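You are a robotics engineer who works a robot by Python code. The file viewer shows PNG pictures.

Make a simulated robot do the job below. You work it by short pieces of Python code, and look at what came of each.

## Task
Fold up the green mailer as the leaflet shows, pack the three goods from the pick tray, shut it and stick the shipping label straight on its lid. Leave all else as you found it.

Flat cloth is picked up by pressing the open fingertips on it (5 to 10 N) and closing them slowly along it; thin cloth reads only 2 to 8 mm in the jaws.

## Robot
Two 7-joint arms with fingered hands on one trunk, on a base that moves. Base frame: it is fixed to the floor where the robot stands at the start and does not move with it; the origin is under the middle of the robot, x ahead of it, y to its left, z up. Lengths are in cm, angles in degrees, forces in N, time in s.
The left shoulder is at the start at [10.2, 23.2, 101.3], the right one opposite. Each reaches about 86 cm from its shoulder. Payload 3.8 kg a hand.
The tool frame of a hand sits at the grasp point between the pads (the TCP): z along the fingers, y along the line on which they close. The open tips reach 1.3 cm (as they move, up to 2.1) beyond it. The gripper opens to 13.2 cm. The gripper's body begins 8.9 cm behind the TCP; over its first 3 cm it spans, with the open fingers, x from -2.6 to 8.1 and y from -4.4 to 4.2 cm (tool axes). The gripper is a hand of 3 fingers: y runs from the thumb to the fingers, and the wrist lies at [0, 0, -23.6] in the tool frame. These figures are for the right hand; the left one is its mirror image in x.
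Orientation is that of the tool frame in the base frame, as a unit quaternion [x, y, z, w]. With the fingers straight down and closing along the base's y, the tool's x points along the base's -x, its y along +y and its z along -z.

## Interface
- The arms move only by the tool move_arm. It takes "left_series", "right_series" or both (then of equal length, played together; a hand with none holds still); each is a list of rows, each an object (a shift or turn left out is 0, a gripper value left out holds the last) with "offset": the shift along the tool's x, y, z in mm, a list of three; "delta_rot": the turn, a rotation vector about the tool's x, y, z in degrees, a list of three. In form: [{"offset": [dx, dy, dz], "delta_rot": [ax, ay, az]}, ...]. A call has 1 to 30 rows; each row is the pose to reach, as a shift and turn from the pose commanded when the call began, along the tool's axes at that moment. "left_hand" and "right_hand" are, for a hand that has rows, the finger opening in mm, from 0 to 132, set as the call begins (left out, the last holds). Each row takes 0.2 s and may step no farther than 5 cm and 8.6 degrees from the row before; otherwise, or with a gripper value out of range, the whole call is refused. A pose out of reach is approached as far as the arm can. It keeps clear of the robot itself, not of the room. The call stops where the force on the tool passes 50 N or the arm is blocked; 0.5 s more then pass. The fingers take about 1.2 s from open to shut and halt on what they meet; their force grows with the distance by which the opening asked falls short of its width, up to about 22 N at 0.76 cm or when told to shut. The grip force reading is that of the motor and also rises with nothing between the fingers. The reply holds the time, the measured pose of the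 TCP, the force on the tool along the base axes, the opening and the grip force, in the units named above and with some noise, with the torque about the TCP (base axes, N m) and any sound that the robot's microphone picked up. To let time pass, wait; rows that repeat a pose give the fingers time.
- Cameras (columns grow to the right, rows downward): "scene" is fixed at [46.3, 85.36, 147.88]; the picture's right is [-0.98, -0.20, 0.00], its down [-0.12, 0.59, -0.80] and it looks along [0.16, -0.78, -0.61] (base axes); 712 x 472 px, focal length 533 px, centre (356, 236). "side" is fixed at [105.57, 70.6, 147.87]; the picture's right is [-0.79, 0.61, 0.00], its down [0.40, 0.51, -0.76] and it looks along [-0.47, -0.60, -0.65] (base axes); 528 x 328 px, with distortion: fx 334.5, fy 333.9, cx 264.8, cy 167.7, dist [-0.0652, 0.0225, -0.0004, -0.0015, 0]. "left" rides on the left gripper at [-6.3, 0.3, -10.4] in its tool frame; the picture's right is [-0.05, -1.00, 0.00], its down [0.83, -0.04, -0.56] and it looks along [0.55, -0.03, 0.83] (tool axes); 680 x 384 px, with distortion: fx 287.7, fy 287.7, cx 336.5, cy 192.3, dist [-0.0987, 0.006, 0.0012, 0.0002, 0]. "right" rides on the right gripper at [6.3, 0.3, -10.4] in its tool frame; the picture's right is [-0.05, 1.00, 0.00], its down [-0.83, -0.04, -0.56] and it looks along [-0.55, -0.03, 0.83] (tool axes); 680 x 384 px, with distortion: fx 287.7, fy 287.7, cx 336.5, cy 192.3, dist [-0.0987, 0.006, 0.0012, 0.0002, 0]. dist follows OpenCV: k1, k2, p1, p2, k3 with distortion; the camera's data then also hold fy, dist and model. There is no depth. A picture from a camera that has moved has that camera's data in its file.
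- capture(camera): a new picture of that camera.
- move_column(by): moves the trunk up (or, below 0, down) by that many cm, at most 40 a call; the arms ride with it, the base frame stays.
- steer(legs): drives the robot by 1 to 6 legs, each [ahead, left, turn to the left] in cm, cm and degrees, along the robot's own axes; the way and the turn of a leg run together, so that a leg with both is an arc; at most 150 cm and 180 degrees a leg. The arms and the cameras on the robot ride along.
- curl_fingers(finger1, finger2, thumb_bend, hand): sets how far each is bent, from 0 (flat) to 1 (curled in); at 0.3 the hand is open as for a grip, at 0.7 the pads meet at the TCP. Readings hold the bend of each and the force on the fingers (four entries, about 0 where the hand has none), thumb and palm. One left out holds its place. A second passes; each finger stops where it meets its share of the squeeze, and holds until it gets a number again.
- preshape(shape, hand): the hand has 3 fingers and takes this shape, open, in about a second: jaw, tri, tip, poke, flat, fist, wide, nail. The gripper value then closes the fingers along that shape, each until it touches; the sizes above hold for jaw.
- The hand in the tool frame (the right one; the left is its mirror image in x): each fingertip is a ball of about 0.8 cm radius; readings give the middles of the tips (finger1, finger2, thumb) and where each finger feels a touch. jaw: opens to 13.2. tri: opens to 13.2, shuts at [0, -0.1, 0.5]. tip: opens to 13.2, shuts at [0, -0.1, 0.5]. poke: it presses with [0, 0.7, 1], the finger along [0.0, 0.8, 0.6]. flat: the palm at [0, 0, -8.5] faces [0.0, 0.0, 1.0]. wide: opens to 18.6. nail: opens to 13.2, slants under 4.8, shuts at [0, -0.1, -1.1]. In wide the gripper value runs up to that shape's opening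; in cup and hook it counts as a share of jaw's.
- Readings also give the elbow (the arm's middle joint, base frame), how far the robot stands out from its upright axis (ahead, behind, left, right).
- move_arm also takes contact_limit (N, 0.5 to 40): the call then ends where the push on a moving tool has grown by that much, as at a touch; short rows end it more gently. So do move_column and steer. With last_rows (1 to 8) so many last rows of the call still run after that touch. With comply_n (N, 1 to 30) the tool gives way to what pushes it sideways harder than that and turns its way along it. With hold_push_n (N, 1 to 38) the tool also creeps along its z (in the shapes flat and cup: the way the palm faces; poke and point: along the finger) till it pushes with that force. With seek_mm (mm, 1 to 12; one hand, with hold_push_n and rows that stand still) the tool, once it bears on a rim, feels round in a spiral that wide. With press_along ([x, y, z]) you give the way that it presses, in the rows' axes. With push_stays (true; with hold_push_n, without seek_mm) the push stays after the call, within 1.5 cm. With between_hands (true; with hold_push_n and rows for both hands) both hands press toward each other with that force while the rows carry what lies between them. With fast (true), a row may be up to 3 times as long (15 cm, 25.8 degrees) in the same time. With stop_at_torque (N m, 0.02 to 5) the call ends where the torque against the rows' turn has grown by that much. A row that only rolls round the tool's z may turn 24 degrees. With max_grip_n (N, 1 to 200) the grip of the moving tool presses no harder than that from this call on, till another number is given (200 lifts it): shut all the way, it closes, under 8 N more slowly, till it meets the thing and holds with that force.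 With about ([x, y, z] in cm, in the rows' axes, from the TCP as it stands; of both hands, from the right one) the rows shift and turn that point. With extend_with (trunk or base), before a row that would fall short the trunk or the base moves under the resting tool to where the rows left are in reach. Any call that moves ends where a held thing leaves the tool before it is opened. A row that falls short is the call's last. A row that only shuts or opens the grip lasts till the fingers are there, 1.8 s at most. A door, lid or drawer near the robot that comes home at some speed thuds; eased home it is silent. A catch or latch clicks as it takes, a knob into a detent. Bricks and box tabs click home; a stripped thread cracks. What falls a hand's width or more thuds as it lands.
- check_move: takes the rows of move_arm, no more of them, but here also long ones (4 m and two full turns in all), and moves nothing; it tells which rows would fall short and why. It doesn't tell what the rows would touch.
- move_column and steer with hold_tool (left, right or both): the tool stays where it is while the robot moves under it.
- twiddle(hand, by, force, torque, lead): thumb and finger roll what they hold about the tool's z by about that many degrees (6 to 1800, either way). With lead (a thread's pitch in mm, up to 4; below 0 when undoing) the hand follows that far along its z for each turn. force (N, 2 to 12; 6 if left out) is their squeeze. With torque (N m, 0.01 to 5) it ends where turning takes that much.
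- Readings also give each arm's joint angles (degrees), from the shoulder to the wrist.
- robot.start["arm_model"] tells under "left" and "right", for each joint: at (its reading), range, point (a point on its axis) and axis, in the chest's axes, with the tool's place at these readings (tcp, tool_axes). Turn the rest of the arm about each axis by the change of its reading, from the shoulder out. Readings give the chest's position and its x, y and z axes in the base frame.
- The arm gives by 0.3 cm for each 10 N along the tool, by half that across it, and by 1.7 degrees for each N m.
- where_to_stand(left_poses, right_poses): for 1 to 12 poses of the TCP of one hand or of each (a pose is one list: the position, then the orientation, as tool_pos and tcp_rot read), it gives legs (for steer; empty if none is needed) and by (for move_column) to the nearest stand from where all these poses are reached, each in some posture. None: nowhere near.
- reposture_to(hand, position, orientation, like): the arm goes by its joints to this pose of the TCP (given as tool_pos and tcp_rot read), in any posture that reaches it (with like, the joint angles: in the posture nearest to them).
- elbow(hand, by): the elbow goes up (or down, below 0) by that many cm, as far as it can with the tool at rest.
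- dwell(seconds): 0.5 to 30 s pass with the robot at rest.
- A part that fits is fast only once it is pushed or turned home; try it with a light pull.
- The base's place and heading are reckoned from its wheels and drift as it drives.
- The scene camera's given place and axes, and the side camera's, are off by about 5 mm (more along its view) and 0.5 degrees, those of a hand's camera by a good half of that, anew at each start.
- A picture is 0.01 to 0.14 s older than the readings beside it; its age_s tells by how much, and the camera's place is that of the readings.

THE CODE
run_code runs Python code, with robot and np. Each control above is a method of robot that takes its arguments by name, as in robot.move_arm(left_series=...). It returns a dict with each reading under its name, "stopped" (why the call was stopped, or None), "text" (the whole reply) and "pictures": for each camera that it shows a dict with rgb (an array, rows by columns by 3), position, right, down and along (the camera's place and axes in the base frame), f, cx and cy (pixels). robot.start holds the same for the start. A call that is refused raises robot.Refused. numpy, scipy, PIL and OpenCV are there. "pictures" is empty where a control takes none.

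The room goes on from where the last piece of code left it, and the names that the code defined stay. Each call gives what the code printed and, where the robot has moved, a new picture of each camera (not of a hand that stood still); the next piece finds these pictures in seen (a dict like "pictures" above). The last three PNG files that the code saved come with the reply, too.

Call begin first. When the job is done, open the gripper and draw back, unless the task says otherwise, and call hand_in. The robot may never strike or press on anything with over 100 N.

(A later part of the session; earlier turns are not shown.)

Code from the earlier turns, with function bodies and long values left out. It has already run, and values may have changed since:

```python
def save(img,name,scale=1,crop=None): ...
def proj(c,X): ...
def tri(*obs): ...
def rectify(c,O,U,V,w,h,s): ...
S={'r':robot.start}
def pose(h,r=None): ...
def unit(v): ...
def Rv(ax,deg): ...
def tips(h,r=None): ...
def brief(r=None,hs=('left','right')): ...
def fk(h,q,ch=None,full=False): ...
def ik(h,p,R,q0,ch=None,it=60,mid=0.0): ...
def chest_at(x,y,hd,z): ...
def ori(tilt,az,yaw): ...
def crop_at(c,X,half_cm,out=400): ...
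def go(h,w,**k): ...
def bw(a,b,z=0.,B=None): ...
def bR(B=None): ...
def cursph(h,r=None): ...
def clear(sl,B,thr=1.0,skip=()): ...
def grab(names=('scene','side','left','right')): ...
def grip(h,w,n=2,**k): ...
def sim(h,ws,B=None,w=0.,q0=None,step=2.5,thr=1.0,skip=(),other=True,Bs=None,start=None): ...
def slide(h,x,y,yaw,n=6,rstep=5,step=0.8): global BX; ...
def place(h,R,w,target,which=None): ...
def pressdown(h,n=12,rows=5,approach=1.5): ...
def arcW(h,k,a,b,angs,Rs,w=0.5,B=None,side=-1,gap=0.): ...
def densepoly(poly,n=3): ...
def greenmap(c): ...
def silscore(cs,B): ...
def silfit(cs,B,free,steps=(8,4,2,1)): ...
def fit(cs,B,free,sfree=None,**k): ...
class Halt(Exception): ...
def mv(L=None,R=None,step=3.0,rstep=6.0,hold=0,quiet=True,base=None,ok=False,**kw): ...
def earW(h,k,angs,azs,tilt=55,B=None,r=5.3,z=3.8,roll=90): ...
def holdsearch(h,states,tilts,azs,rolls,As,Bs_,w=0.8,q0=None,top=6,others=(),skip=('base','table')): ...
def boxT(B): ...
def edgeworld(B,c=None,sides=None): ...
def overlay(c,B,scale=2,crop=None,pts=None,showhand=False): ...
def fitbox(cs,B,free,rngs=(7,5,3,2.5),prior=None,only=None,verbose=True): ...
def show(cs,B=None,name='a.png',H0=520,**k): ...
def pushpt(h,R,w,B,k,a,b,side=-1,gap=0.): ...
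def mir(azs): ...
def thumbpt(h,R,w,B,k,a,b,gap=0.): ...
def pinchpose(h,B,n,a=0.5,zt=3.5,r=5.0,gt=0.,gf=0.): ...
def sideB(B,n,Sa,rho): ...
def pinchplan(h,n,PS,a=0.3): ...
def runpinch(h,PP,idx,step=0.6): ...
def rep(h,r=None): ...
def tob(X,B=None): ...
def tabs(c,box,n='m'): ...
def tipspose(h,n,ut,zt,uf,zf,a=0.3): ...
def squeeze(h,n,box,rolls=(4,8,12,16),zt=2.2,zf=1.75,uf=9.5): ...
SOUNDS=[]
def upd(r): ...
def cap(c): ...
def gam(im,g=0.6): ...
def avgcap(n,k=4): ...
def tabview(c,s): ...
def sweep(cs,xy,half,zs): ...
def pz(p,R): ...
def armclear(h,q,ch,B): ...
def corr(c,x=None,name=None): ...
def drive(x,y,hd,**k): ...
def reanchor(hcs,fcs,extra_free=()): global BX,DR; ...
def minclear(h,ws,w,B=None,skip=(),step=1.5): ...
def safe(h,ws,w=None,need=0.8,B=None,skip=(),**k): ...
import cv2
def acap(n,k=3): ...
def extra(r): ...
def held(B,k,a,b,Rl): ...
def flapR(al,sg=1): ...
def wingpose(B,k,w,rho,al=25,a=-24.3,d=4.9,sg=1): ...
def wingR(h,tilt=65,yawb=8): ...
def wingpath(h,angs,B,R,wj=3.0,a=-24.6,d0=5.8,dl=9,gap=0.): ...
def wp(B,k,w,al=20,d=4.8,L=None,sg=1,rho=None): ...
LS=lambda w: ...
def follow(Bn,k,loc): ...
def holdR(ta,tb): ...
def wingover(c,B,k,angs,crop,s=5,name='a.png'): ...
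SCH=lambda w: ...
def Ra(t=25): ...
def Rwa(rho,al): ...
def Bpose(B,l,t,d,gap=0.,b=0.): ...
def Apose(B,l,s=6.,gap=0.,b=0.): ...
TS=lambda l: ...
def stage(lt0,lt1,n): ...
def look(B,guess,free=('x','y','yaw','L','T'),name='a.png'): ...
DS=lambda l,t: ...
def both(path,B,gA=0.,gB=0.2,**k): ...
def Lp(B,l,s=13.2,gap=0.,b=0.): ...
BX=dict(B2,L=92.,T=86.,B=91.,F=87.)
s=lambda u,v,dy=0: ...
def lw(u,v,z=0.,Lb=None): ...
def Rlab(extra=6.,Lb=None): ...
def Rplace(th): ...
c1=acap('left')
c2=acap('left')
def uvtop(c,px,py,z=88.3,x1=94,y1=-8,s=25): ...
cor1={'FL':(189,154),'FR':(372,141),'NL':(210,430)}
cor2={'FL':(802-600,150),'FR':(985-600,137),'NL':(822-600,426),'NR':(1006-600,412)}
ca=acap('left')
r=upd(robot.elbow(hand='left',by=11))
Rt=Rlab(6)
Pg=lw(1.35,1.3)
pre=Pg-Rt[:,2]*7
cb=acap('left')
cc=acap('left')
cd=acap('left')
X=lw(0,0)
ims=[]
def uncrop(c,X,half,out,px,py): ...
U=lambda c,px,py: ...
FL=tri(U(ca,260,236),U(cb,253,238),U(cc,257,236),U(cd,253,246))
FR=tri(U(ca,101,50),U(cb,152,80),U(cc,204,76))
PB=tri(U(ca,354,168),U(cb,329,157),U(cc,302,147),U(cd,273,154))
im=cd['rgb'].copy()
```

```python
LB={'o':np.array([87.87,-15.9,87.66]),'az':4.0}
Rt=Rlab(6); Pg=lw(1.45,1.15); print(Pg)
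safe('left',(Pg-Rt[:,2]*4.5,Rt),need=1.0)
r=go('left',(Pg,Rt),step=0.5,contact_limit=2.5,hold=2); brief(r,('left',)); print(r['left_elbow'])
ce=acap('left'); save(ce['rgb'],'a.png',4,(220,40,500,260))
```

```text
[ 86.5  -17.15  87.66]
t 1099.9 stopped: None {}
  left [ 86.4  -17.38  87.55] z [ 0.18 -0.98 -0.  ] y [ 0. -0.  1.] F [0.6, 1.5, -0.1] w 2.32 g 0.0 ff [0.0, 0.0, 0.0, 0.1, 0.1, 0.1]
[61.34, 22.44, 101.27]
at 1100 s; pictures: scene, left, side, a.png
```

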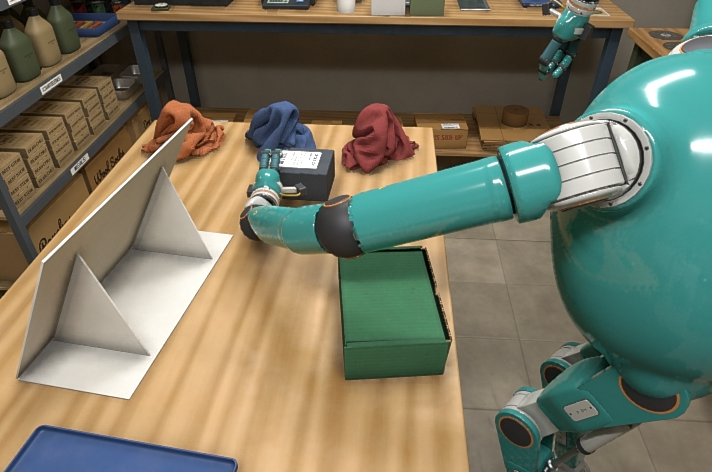

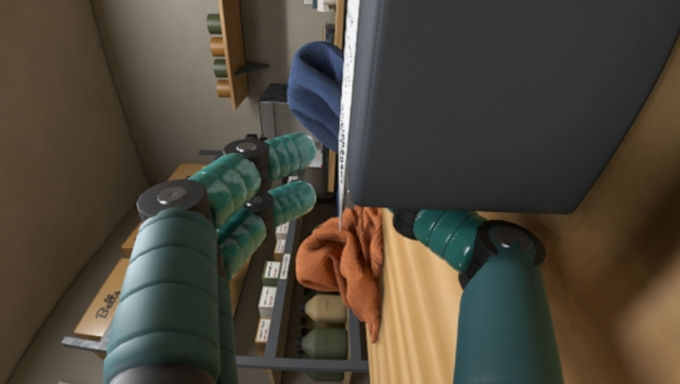

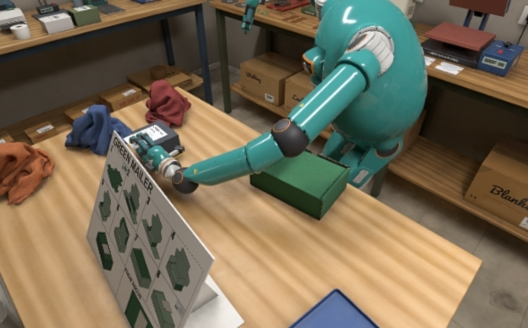

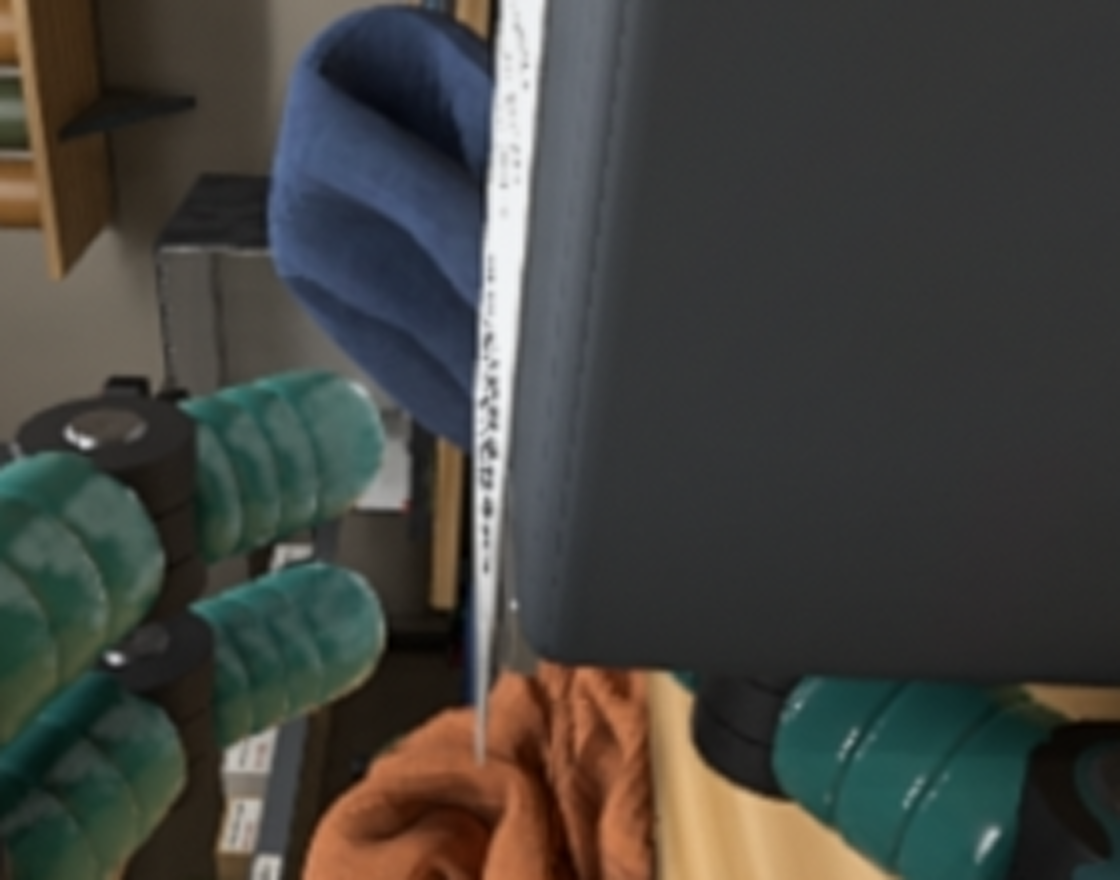

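```python
r=grip('left',9,n=3,max_grip_n=6); brief(r,('left',)); print(r['left_fingertips'])
r=grip('left',0,n=5,max_grip_n=6); brief(r,('left',)); print(r['left_fingertips'],r.get('left_mean force'),r['left_ft_torque'],extra(r))
cf=acap('left'); save(cf['rgb'],'a.png',4,(220,40,500,260))
```

```text
t 1101.6 stopped: None {}
  left [ 86.42 -17.35  87.56] z [ 0.18 -0.98 -0.  ] y [ 0. -0.  1.] F [0.2, -0.4, 0.3] w 0.86 g 0.1 ff [0.1, 0.1, 0.0, 0.1, 0.0, 0.0]
[[-1.16, 1.24, 0.44], [1.12, 1.16, 0.44], [0.03, -1.34, 0.41]]
t 1102.9 stopped: None {}
  left [ 86.42 -17.36  87.57] z [ 0.18 -0.98 -0.  ] y [ 0. -0.  1.] F [0.6, 0.3, -0.7] w 0.01 g 5.4 ff [2.7, 2.1, 0.0, 0.0, 5.0, 0.1]
[[-1.25, 0.66, 0.49], [1.22, 0.68, 0.52], [0.0, -0.64, 0.41]] [0.39, -0.04, 0.01] [0.02, 0.01, 0.01] {'left_mean force': [0.39, -0.04, 0.01], 'left_touch': [[-1.15, 0.16, 0.43], [1.2, 0.16, 0.51], [0.06, -0.01, 0.43]], 'right_mean force': [-0.15, -0.27, -0.11], "left joints allow a turn about the tool's z of": [250.0, -130.0]}
at 1103 s; pictures: scene, left, side, a.png
```

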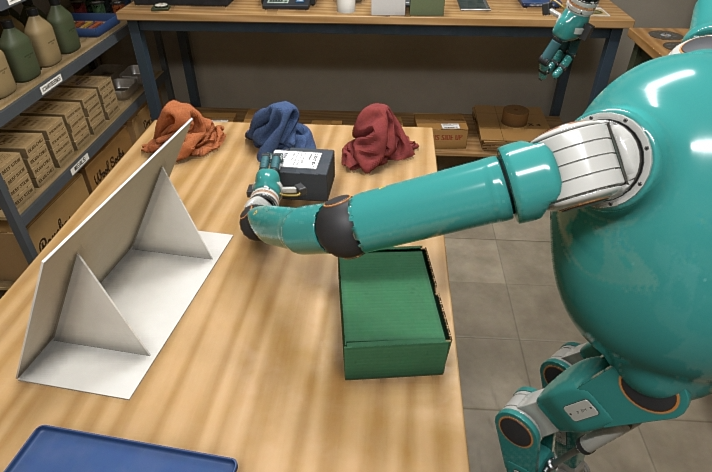

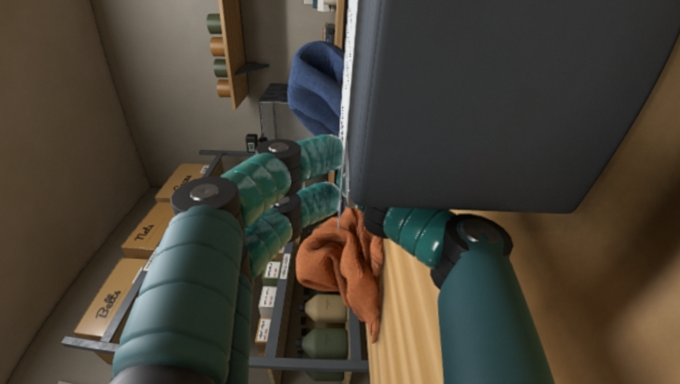

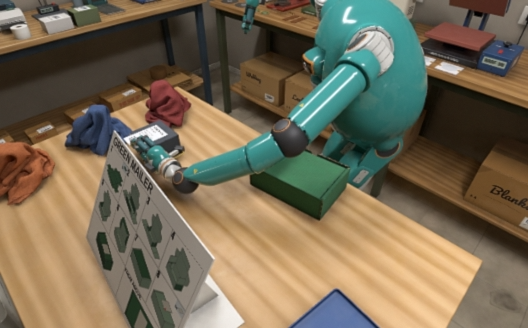

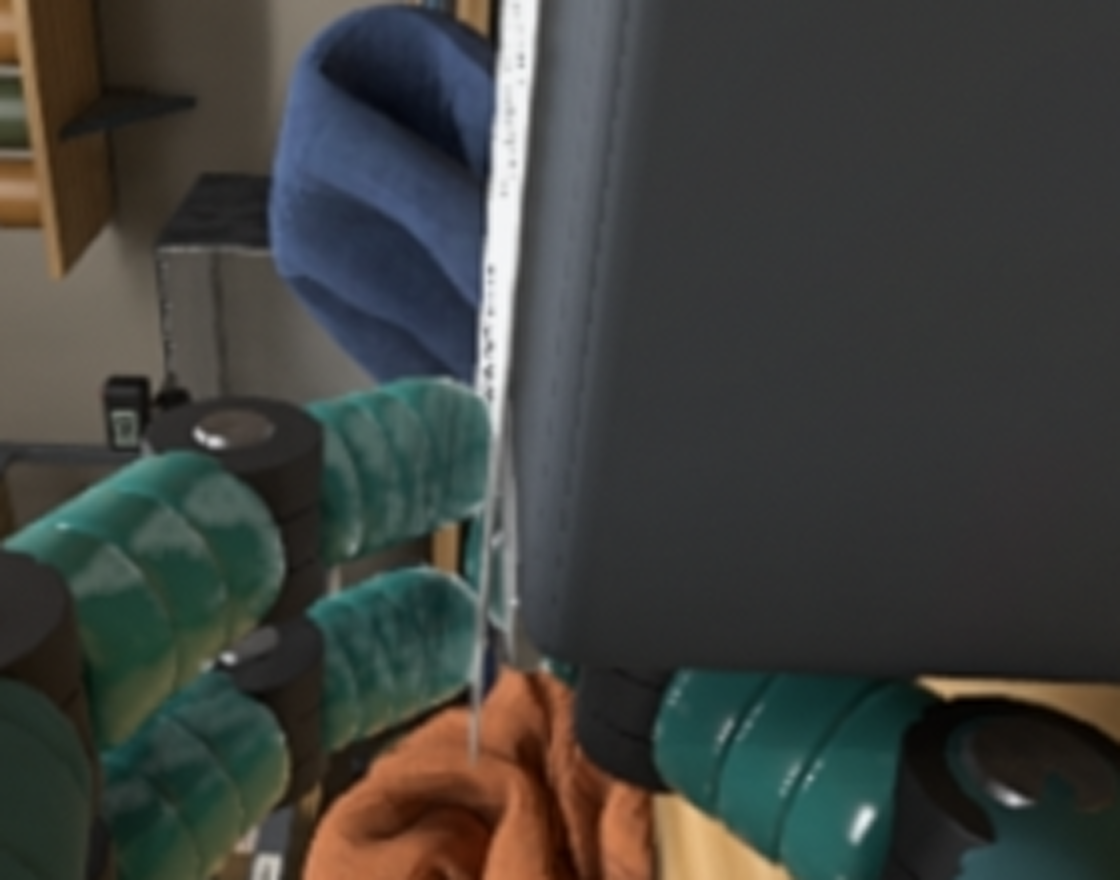

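```python
r=grip('left',0,n=3,max_grip_n=12); brief(r,('left',)); print(r['left_fingertips'])
p,R=pose('left'); d=Rv([0,0,1],LB['az'])@np.array([1.,0,0])
for k in (1,2,3):
    r=go('left',(p+d*0.3*k+[0,0,0.1*k],R),step=0.16,contact_limit=4,hold=2); print(k,pose('left')[0],r['left_force'],r.get('left_mean force'),r['left_ft_torque'],r['left_finger forces'],r['stopped'],r.get('heard'))
    if r['stopped']: break
cg=acap('left'); save(cg['rgb'],'a.png',4,(220,0,500,260))
```

```text
t 1103.6 stopped: None {}
  left [ 86.42 -17.36  87.56] z [ 0.18 -0.98 -0.  ] y [ 0. -0.  1.] F [0.4, 0.3, -0.1] w 0.01 g 12.2 ff [5.5, 4.6, 0.1, 0.1, 10.3, 0.1]
[[-1.25, 0.66, 0.49], [1.16, 0.71, 0.49], [-0.02, -0.6, 0.4]]
1 [ 86.71 -17.15  87.73] [0.1, -0.6, 0.3] [0.09, 0.0, -0.07] [0.01, 0.03, -0.01] [5.5, 4.6, 0.1, 0.0, 10.0, 0.0] None None
2 [ 87.08 -17.28  87.68] [-0.1, 0.4, 0.6] [-0.5, 0.11, -0.15] [-0.03, 0.0, 0.02] [5.5, 4.5, 0.0, 0.0, 10.0, 0.0] None None
3 [ 87.23 -17.41  87.93] [0.5, -0.2, 0.1] [0.16, 0.1, 0.1] [0.01, 0.01, -0.02] [5.2, 4.8, 0.1, 0.1, 10.0, 0.0] None None
at 1107 s; pictures: scene, left, side, a.png
```

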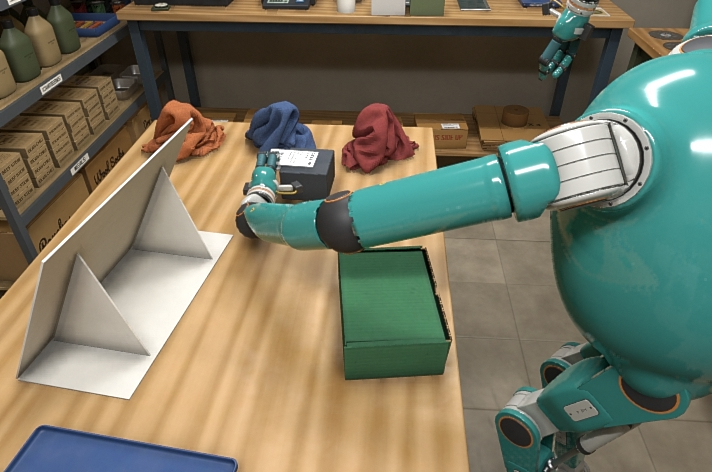

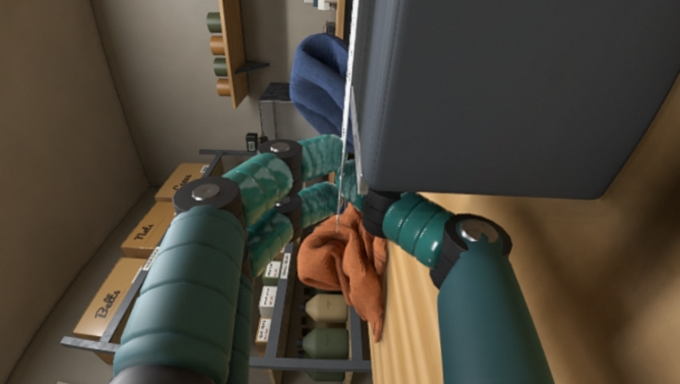

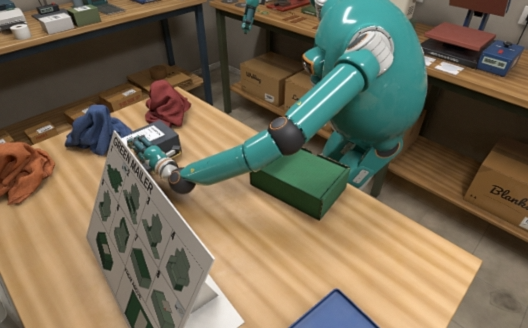

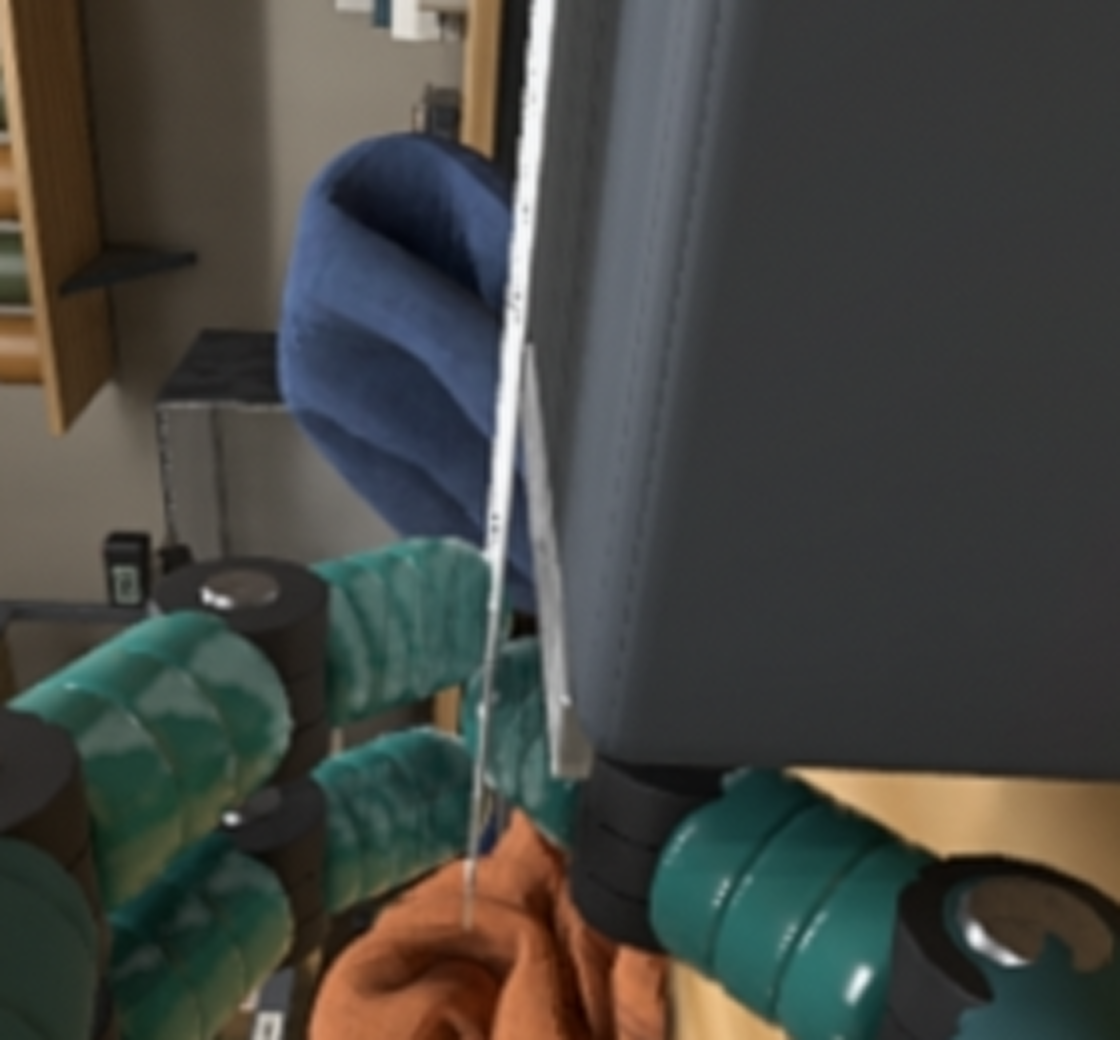

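```python
p,R=pose('left')
r=go('left',(p+d*0.5+[0,0,3],R),step=0.5,contact_limit=4,hold=1); brief(r,('left',))
ch_=acap('left')
if not r['stopped']:
    p,R=pose('left'); safe('left',(p+[-1,0,10],R),step=1.5); brief(None,('left',))
ci=acap('left'); save(np.hstack([ch_['rgb'][0:260,220:500],ci['rgb'][0:260,220:500]]),'a.png',3)
cs=[acap('scene'),acap('side')]
save(np.hstack([crop_at(c,pose('left')[0]+[-4,-2,-4],16,600) for c in cs]),'b.png')
```

```text
t 1108.6 stopped: None {}
  left [ 87.76 -17.25  90.84] z [ 0.18 -0.98 -0.  ] y [-0. -0.  1.] F [-0.4, -0.7, -0.3] w 0.01 g 12.1 ff [5.3, 4.8, 0.0, 0.0, 10.1, 0.0]
t 1110.4 stopped: None {}
  left [ 86.71 -17.15 100.98] z [ 0.18 -0.98 -0.  ] y [-0. -0.  1.] F [-1.3, 0.5, 1.1] w 0.01 g 11.9 ff [5.2, 4.8, 0.0, 0.0, 10.0, 0.0]
at 1110 s; pictures: scene, left, side, a.png, b.png
```

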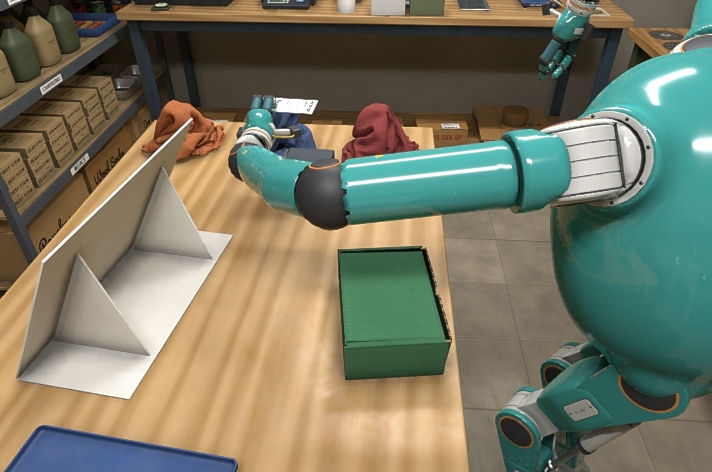

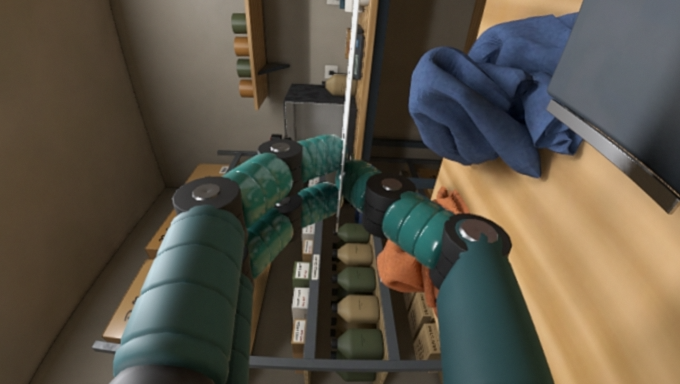

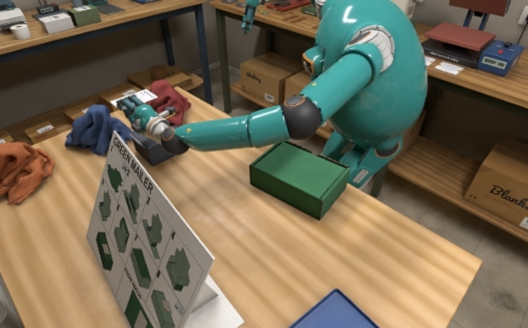

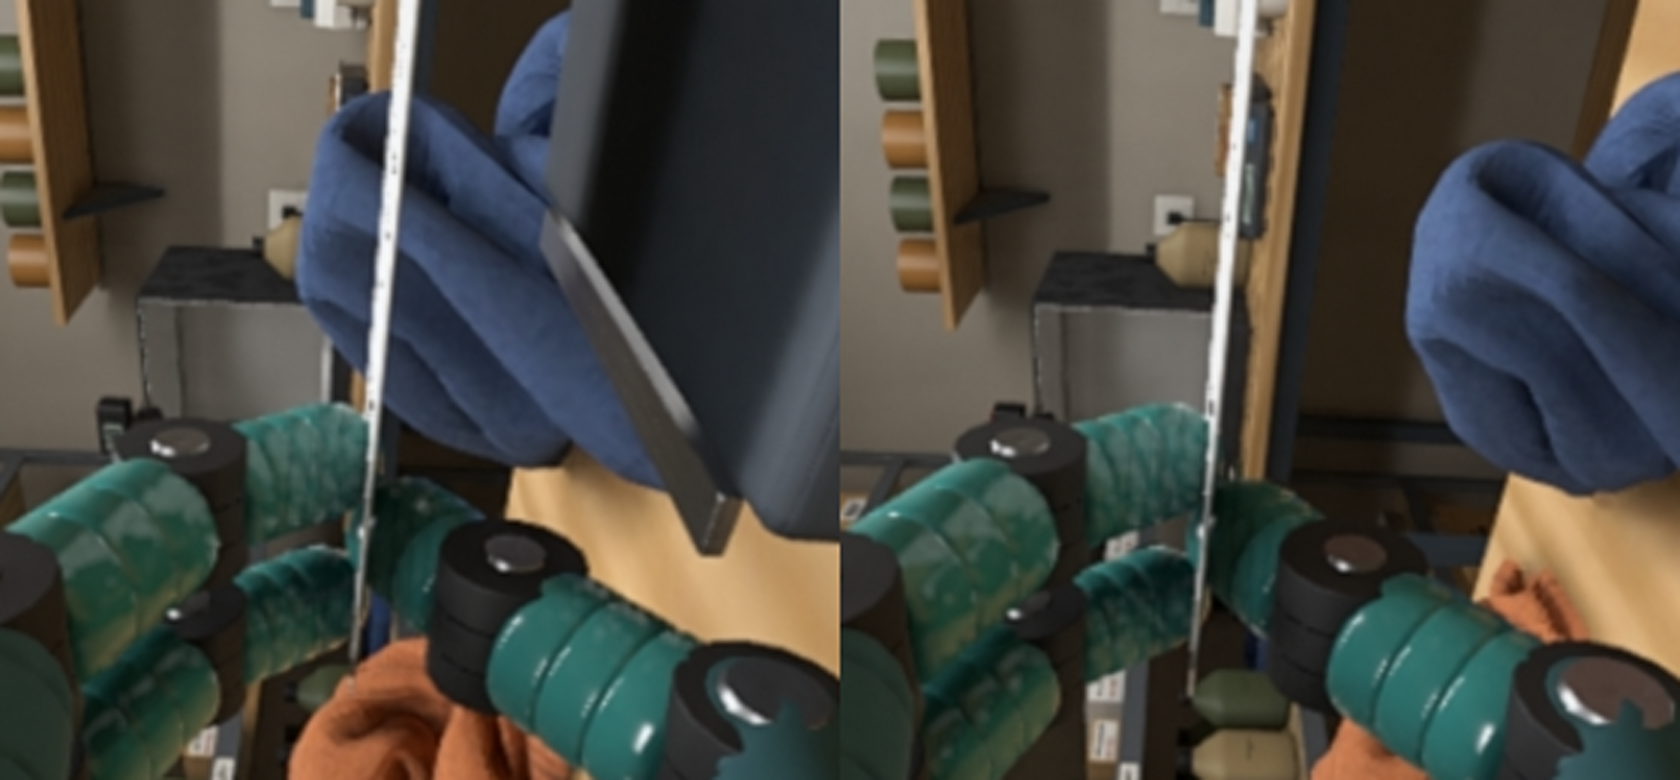

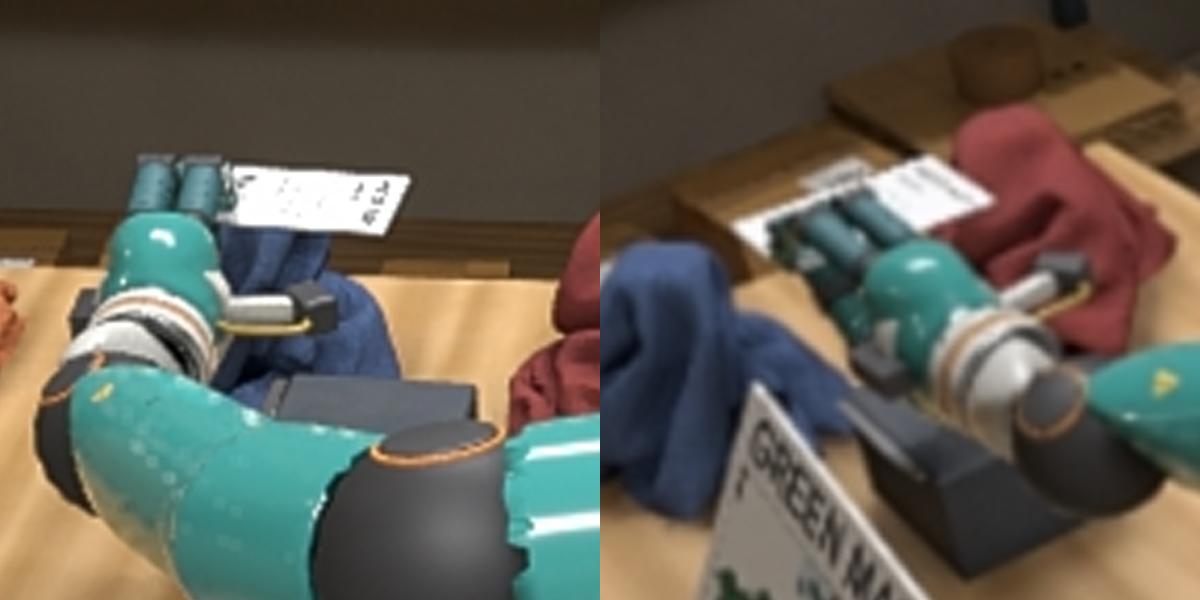

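```python
Pg0=np.array([86.42,-17.36,87.56]); 
LW,LL=7.55,11.4
LC=np.array([(lw(u,v)-Pg0)@Rt for u,v in ((0,0),(0,LW),(LL,LW),(LL,0))]); LC[:,1]=0.05   # label corners in the left tool frame: back-left, back-right, front-right, front-left
print(LC)
def labframe(LC):
    ea=unit((LC[3]+LC[2])-(LC[0]+LC[1])); eb=(LC[1]+LC[2])-(LC[0]+LC[3]); eb=unit(eb-ea*(ea@eb)); return np.stack([ea,eb,np.cross(ea,eb)],1),(LC[1]+LC[2])/2
print(labframe(LC)); print(bR())
SL=2.8
def lidz(a): return 7.48-np.tan(np.radians(SL))*a
def placepose(th,gap=0.,a0=0.,b0=2.06,dyaw=0.,LCx=None):
    Fl,m=labframe(LC if LCx is None else LCx); Rb=bR()
    Rl=Rb@Rv([0,1,0],SL)@Rv([0,0,1],dyaw)@Rv([1,0,0],-th)
    R=Rl@Fl.T; tgt=bw(a0,b0+LW/2,lidz(a0)+gap)
    return tgt-R@m,R
P,R=placepose(27); print(P,R[:,2],[np.round(tob(P+R@c),2) for c in LC])
for st in ((3,10,10),(0,12,10),(-2.5,13.3,6.6),(3,14,10),(0,15,15),(5,12,15)):
  for z in (113.3,108):
    ch=chest_at(*st,z); ql,el,ml=ik('left',P,R,[90,70,-70,90,-20,30,100],ch,mid=0.5)
    qr,er,mr=ik('right',bw(1,6,8.5),ori(10,60,195),[95,80,-60,100,-70,80,40],ch,mid=0.5)
    qr2,er2,mr2=ik('right',bw(0,4,19),ori(25,0,270),[95,80,-60,100,-70,80,0],ch,mid=0.5)
    print(st,z,ql.round(),round(el,1),round(ml),fk('left',ql,ch,True)[2][3].round(),'| R',qr.round(),round(er,1),round(mr),'|',round(er2,1),round(mr2))
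```

```text
[[  1.68   0.05  -1.19]
 [  0.89   0.05   6.32]
 [-10.45   0.05   5.13]
 [ -9.66   0.05  -2.38]]
(array([[-0.99, -0.1 ,  0.  ],
       [ 0.  ,  0.  ,  1.  ],
       [-0.1 ,  0.99,  0.  ]]), array([-4.78,  0.05,  5.73]))
[[-0.97  0.25  0.  ]
 [-0.25 -0.97  0.  ]
 [ 0.    0.    1.  ]]
[58.89 21.19 90.58] [ 0.35 -0.83 -0.45] [array([-5.53, -0.89, 11.18]), array([-5.69,  5.84,  7.76]), array([5.69, 5.84, 7.2 ]), array([ 5.86, -0.89, 10.63])]
(3, 10, 10) 113.3 [ 90.  60. -83.  93. -28.  23.  98.] 0.0 51 [ 28.  58. 111.] | R [105.  49. -81.  97. -91.  73.  67.] 0.0 42 | 0.0 33
(3, 10, 10) 108 [102.  67. -86. 100. -29.  22. 106.] 0.0 44 [ 29.  59. 110.] | R [115.  53. -78. 101. -86.  77.  69.] 0.0 38 | 0.0 28
(0, 12, 10) 113.3 [ 92.  54. -83.  85. -28.  25.  99.] 0.0 59 [ 28.  57. 110.] | R [104.  50. -80.  93. -90.  73.  60.] 0.0 42 | 0.0 34
(0, 12, 10) 108 [104.  61. -86.  93. -29.  24. 106.] 0.0 51 [ 28.  59. 109.] | R [114.  55. -78.  96. -86.  78.  62.] 0.0 37 | 0.0 28
(-2.5, 13.3, 6.6) 113.3 [ 91.  55. -82.  82. -27.  26.  99.] 0.0 62 [ 27.  57. 110.] | R [105.  45. -80.  83. -88.  73.  52.] 0.0 42 | 0.0 35
(-2.5, 13.3, 6.6) 108 [103.  62. -86.  90. -29.  24. 106.] 0.0 54 [ 28.  59. 109.] | R [114.  50. -78.  87. -85.  78.  54.] 0.0 37 | 0.0 30
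(3, 14, 10) 113.3 [ 94.  56. -87.  94. -28.  18. 101.] 0.0 50 [ 30.  60. 112.] | R [103.  55. -80. 102. -91.  73.  65.] 0.0 42 | 0.0 32
(3, 14, 10) 108 [107.  63. -91. 101. -29.  17. 108.] 0.0 43 [ 31.  61. 111.] | R [113.  59. -77. 106. -86.  78.  66.] 0.0 37 | 0.0 27
(0, 15, 15) 113.3 [ 96.  44. -85.  79. -29.  25. 101.] 0.0 62 [ 28.  57. 110.] | R [100.  63. -78. 102. -90.  72.  62.] 0.0 42 | 0.0 32
(0, 15, 15) 108 [108.  50. -88.  87. -29.  23. 108.] 0.0 57 [ 28.  59. 109.] | R [109.  67. -76. 105. -86.  78.  63.] 0.0 37 | 0.0 27
(5, 12, 15) 113.3 [ 94.  54. -87.  93. -29.  21. 100.] 0.0 51 [ 29.  59. 111.] | R [101.  60. -79. 110. -93.  73.  73.] 0.0 34 | 0.0 29
(5, 12, 15) 108 [107.  60. -90. 100. -30.  19. 107.] 0.0 44 [ 30.  60. 110.] | R [111.  64. -76. 113. -87.  78.  74.] 0.0 31 | 0.0 26
at 1110 s; pictures: none, as the robot has not moved
```

```python
p,R=pose('left'); safe('left',(p+[-7,2,2],R),step=2); print(S['r']['left_joint angles'],S['r']['left_elbow'])
drive(7,10,10); drive(2,12,10); brief()
cj=acap('left'); save(np.hstack([ci['rgb'][0:260,220:500],cj['rgb'][0:260,220:500]]),'a.png',3)
```

```text
[66.3, 78.8, -57.9, 91.9, 34.0, 21.0, 49.2] [60.43, 32.52, 110.37]
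base [6.76, 10.26, 10.1] None {'left_touch': [[-1.13, 0.07, 0.38], [1.25, 0.06, 0.45], [-0.01, 0.06, 0.4]]}
base [1.62, 12.12, 10.2] None {'left_touch': [[-1.05, -0.01, 0.39], [1.24, 0.11, 0.39], [-0.03, -0.05, 0.37]]}
t 1116.2 stopped: None {}
  left [ 62.53  47.   103.01] z [ 0.82 -0.58 -0.  ] y [ 0. -0.  1.] F [0.0, -1.5, -0.3] w 0.01 g 11.6 ff [5.3, 5.1, 0.0, 0.1, 10.2, 0.0]
  right [ 44.46  -9.54 104.19] z [ 0.26  0.03 -0.97] y [ 0.13 -0.99  0.  ] F [-0.5, 1.3, 0.5] w 1.89 g 0.1 ff [0.0, 0.0, 0.0, 0.1, 0.1, 0.1]
at 1116 s; pictures: scene, right, left, side, a.png
```

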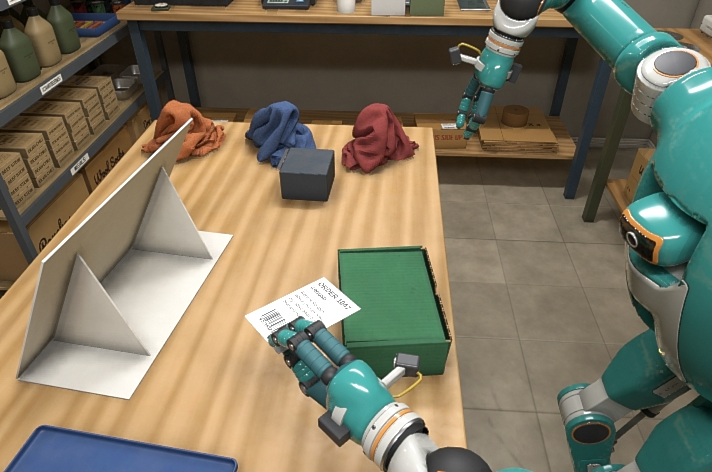

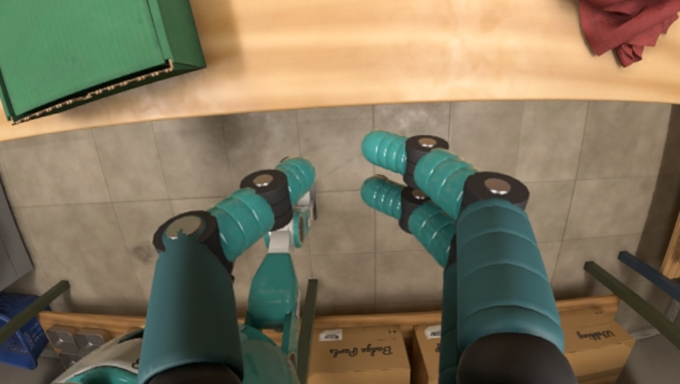

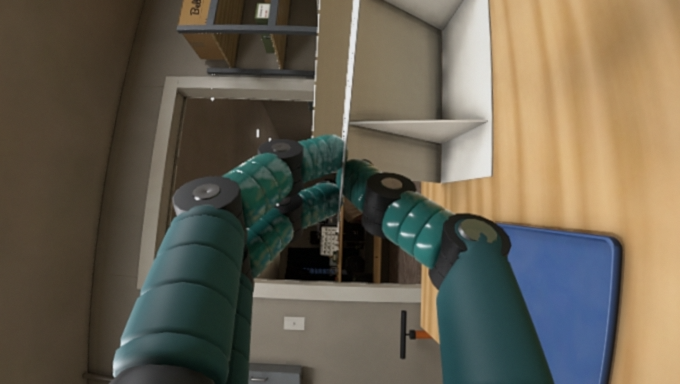

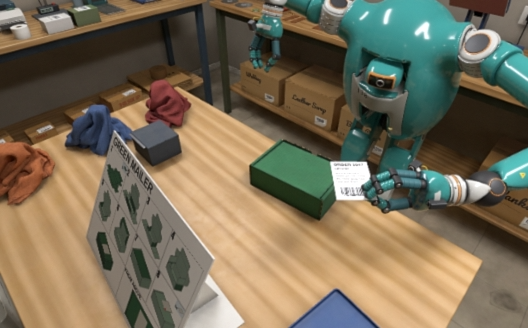

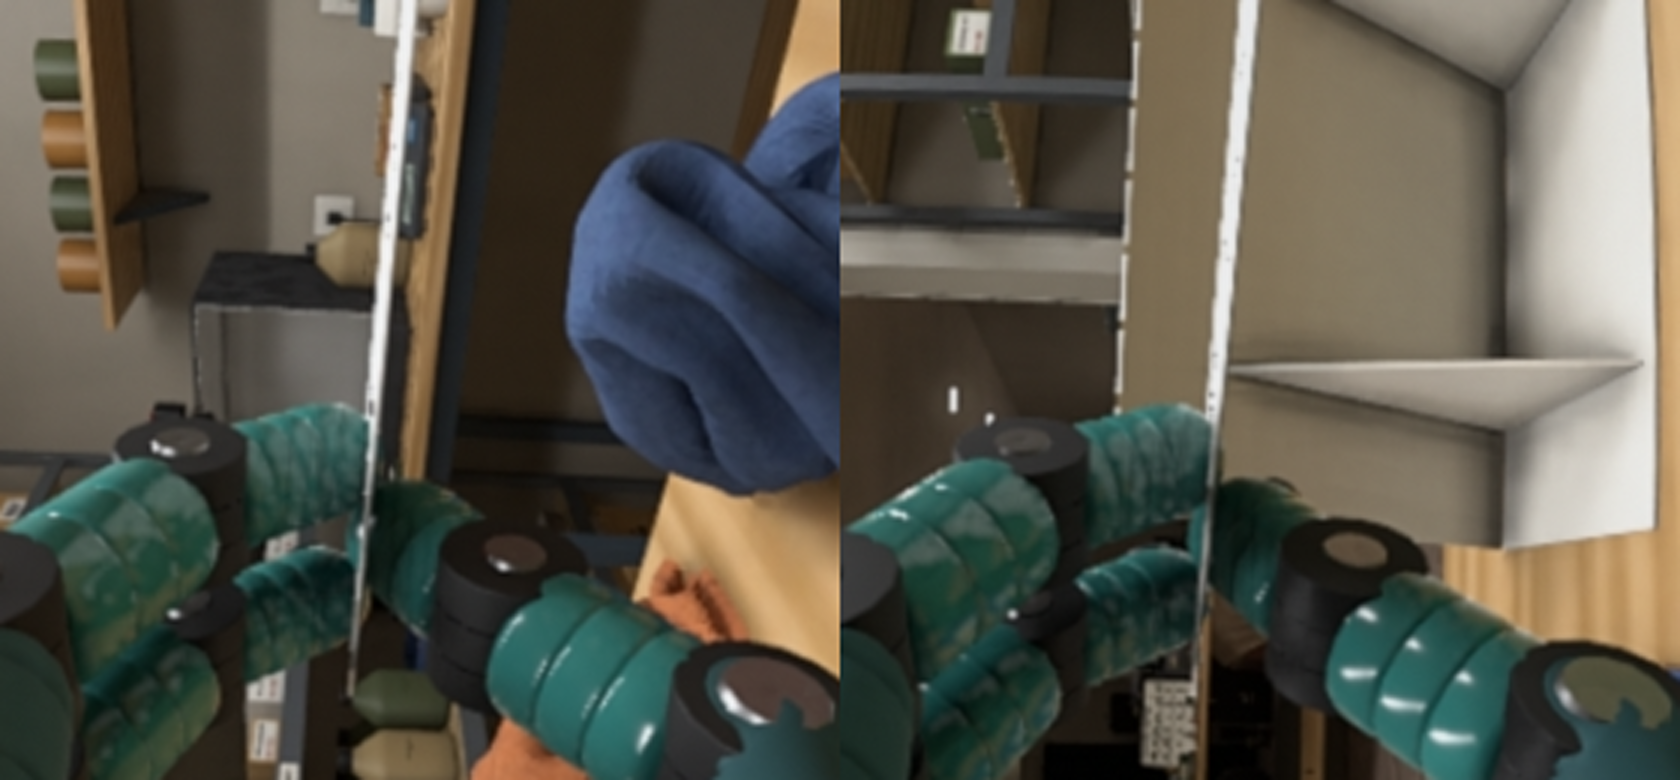

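```python
safe('right',(np.array([51,4,101.]),ori(20,0,275)),w=13); r1=grab(('right',))[0]
safe('right',(np.array([52,18,101.]),ori(20,0,280))); r2=grab(('right',))[0]
fc=grab(('scene','side'))
print(BX)
reanchor([r1,r2],fc); print(BX)
def lidview(c,z=7.48,s=30,ea=10,eb=14):
    Rb=bR()@Rv([0,1,0],SL); o=bw(0,0,z)-Rb[:,0]*ea-Rb[:,1]*eb
    return rectify(c,o,Rb[:,1],Rb[:,0],2*eb,2*ea,s).copy()
def mark(im,s=30,ea=10,eb=14):
    for a,b,col in ((7.67,11.5,(255,255,0)),):
        for sa in (-1,1):
            for sb in (-1,1): cv2.circle(im,(int((eb+sb*b)*s),int((ea+sa*a)*s)),2,col,-1)
    for sa in (-1,1):
        for sb in (-1,1): cv2.circle(im,(int((eb+2.06+sb*LW/2)*s),int((ea+sa*LL/2)*s)),2,(255,0,0),-1)
    return im
save(np.vstack([mark(lidview(c)) for c in (r1,r2)]),'a.png')
```

```text
{'x': 54.93838030249683, 'y': 20.45654755250071, 'z': 80.13, 'yaw': 194.62577454063776, 'rx': 0, 'ry': 0, 'F': 87.0, 'B': 91.0, 'L': 92.0, 'T': 86.0, 'EFp': 90.0, 'EBp': 90.0, 'Wp': 94.5, 'Sp': 90.0, 'Rp': 90, 'Ip': 89, 'EFm': 90.0, 'EBm': 90.0, 'Wm': 94.7, 'Sm': 90.0, 'Rm': 90, 'Im': 89, 'hz': 0.12}
{'x': 54.8, 'y': 20.5, 'yaw': 194.8} [('scene', 296, 0.55), ('side', 423, 0.47)]
{'x': 54.5, 'y': 20.2, 'yaw': 195.0} [('right', 345, 1.1), ('right', 406, 0.81)]
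drift step -0.27 -0.27 0.29
{'x': 54.54311392628493, 'y': 20.182602230720004, 'z': 80.13, 'yaw': 195.044552679309, 'rx': 0, 'ry': 0, 'F': 87.0, 'B': 91.0, 'L': 92.0, 'T': 86.0, 'EFp': 90.0, 'EBp': 90.0, 'Wp': 94.5, 'Sp': 90.0, 'Rp': 90, 'Ip': 89, 'EFm': 90.0, 'EBm': 90.0, 'Wm': 94.7, 'Sm': 90.0, 'Rm': 90, 'Im': 89, 'hz': 0.12}
at 1119 s; pictures: scene, right, side, a.png
```

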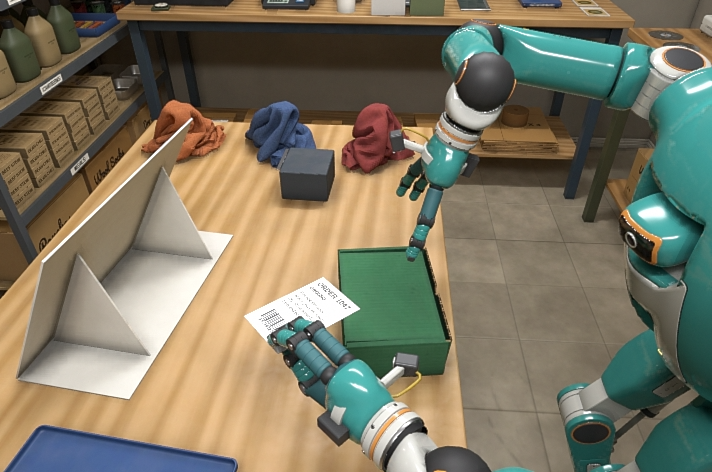

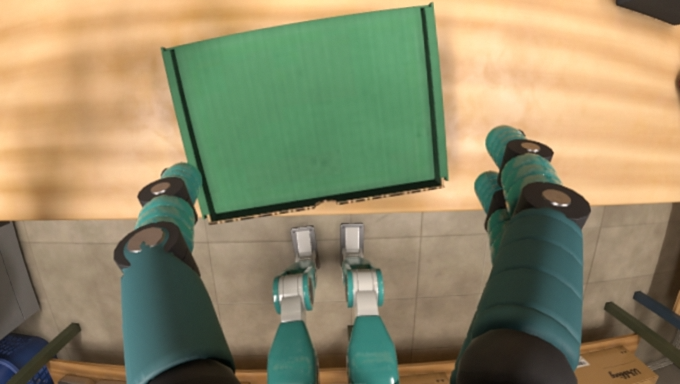

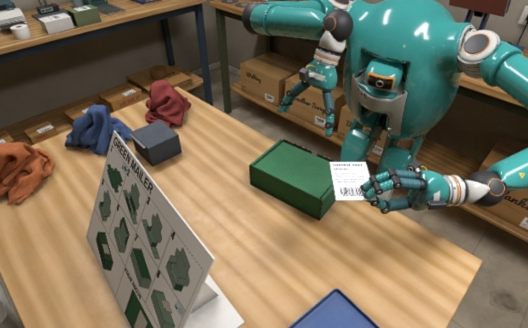

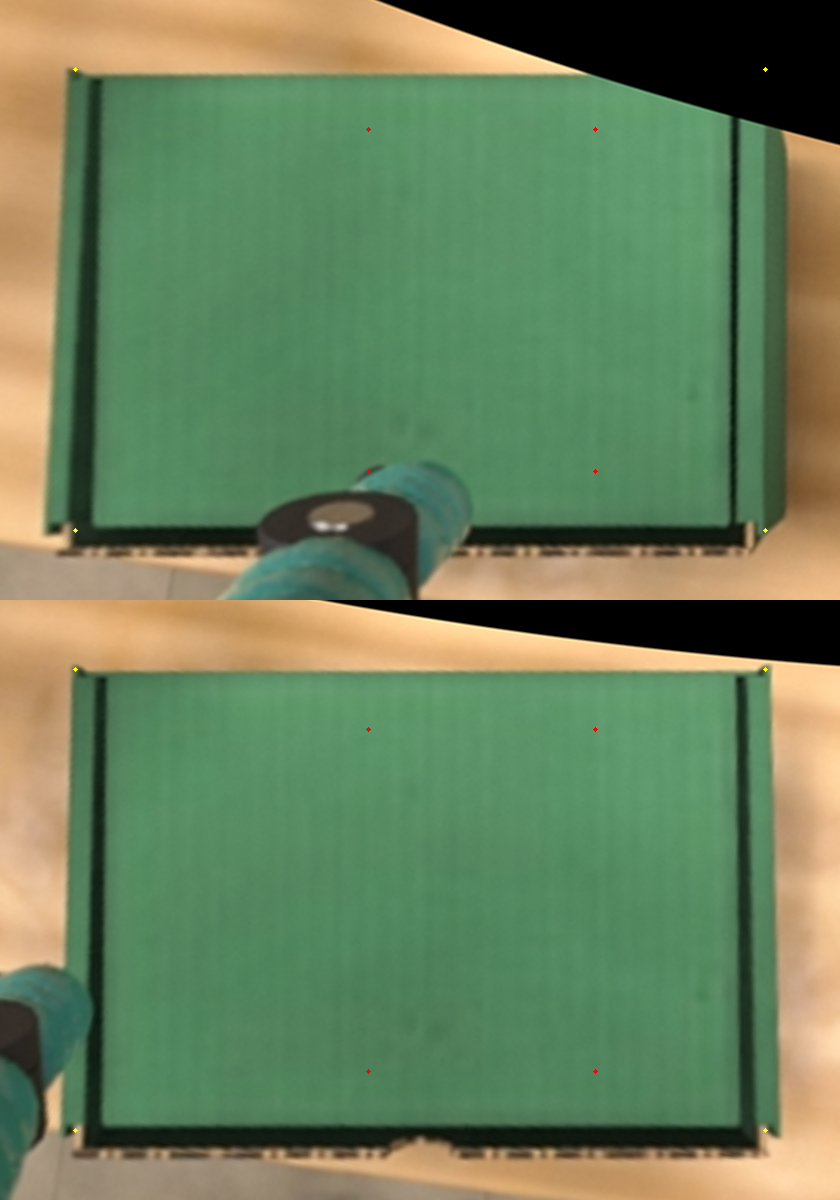

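```python
print(SOUNDS)
safe('right',(np.array([55,9,102.]),ori(25,20,285)),w=13)
P4,R4=placepose(28,gap=4); P8,_=placepose(28,gap=9)
ws=[(P8+[0,8,0],R4),(P8,R4),(P4,R4)]
sim('left',ws,w=0,thr=5)
safe('left',ws,step=2,rstep=4,need=2,hold=1); brief(); print(S['r']['left_joint angles'],S['r']['left_elbow'])
r3=acap('right'); fc=[acap('scene'),acap('side')]
def labpts(LCx=None):
    p,R=pose('left'); return p+(LC if LCx is None else LCx)@R.T
def dots(c,Xs,sc=1):
    im=c['rgb'].copy() if sc==1 else cv2.resize(c['rgb'],None,fx=sc,fy=sc,interpolation=cv2.INTER_CUBIC)
    for uv in proj(c,Xs): cv2.circle(im,(int(round((uv[0]+.5)*sc-.5)),int(round((uv[1]+.5)*sc-.5))),2,(255,0,0),-1)
    return im
save(dots(r3,labpts(),2),'a.png')
```

```text
[(483.4, 'heard: click, click'), (562.7, 'heard: click, click, click, click')]
0 [58.5 28.9 99.7] err 0.0 margin 47 [ 110   69 -100   91   -7   32   89] {} 
1 [58.5 20.9 99.7] err 0.0 margin 47 [112  61 -99  95 -12  22  97] {} ('f1mid', 'thtip', 3.8)
2 [58.5 20.9 94.7] err 0.0 margin 49 [104  59 -96  93 -13  20  93] {'L': ('thprox', 3.9)} 
t 1124.8 stopped: None {}
  left [58.49 20.78 94.56] z [ 0.36 -0.81 -0.46] y [ 0.08 -0.46  0.88] F [0.0, 0.3, -0.2] w 0.01 g 12.5 ff [4.6, 5.3, 0.0, 0.0, 9.9, 0.0]
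  right [ 55.19   9.12 101.89] z [ 0.4   0.14 -0.91] y [ 0.27 -0.96 -0.03] F [0.1, 0.9, 0.7] w 13.0 g 0.0 ff [0.0, 0.0, 0.0, 0.0, 0.0, 0.1]
[107.0, 58.2, -100.4, 93.2, -4.0, 19.6, 85.7] [28.94, 57.34, 117.78]
at 1125 s; pictures: scene, right, left, side, a.png
```

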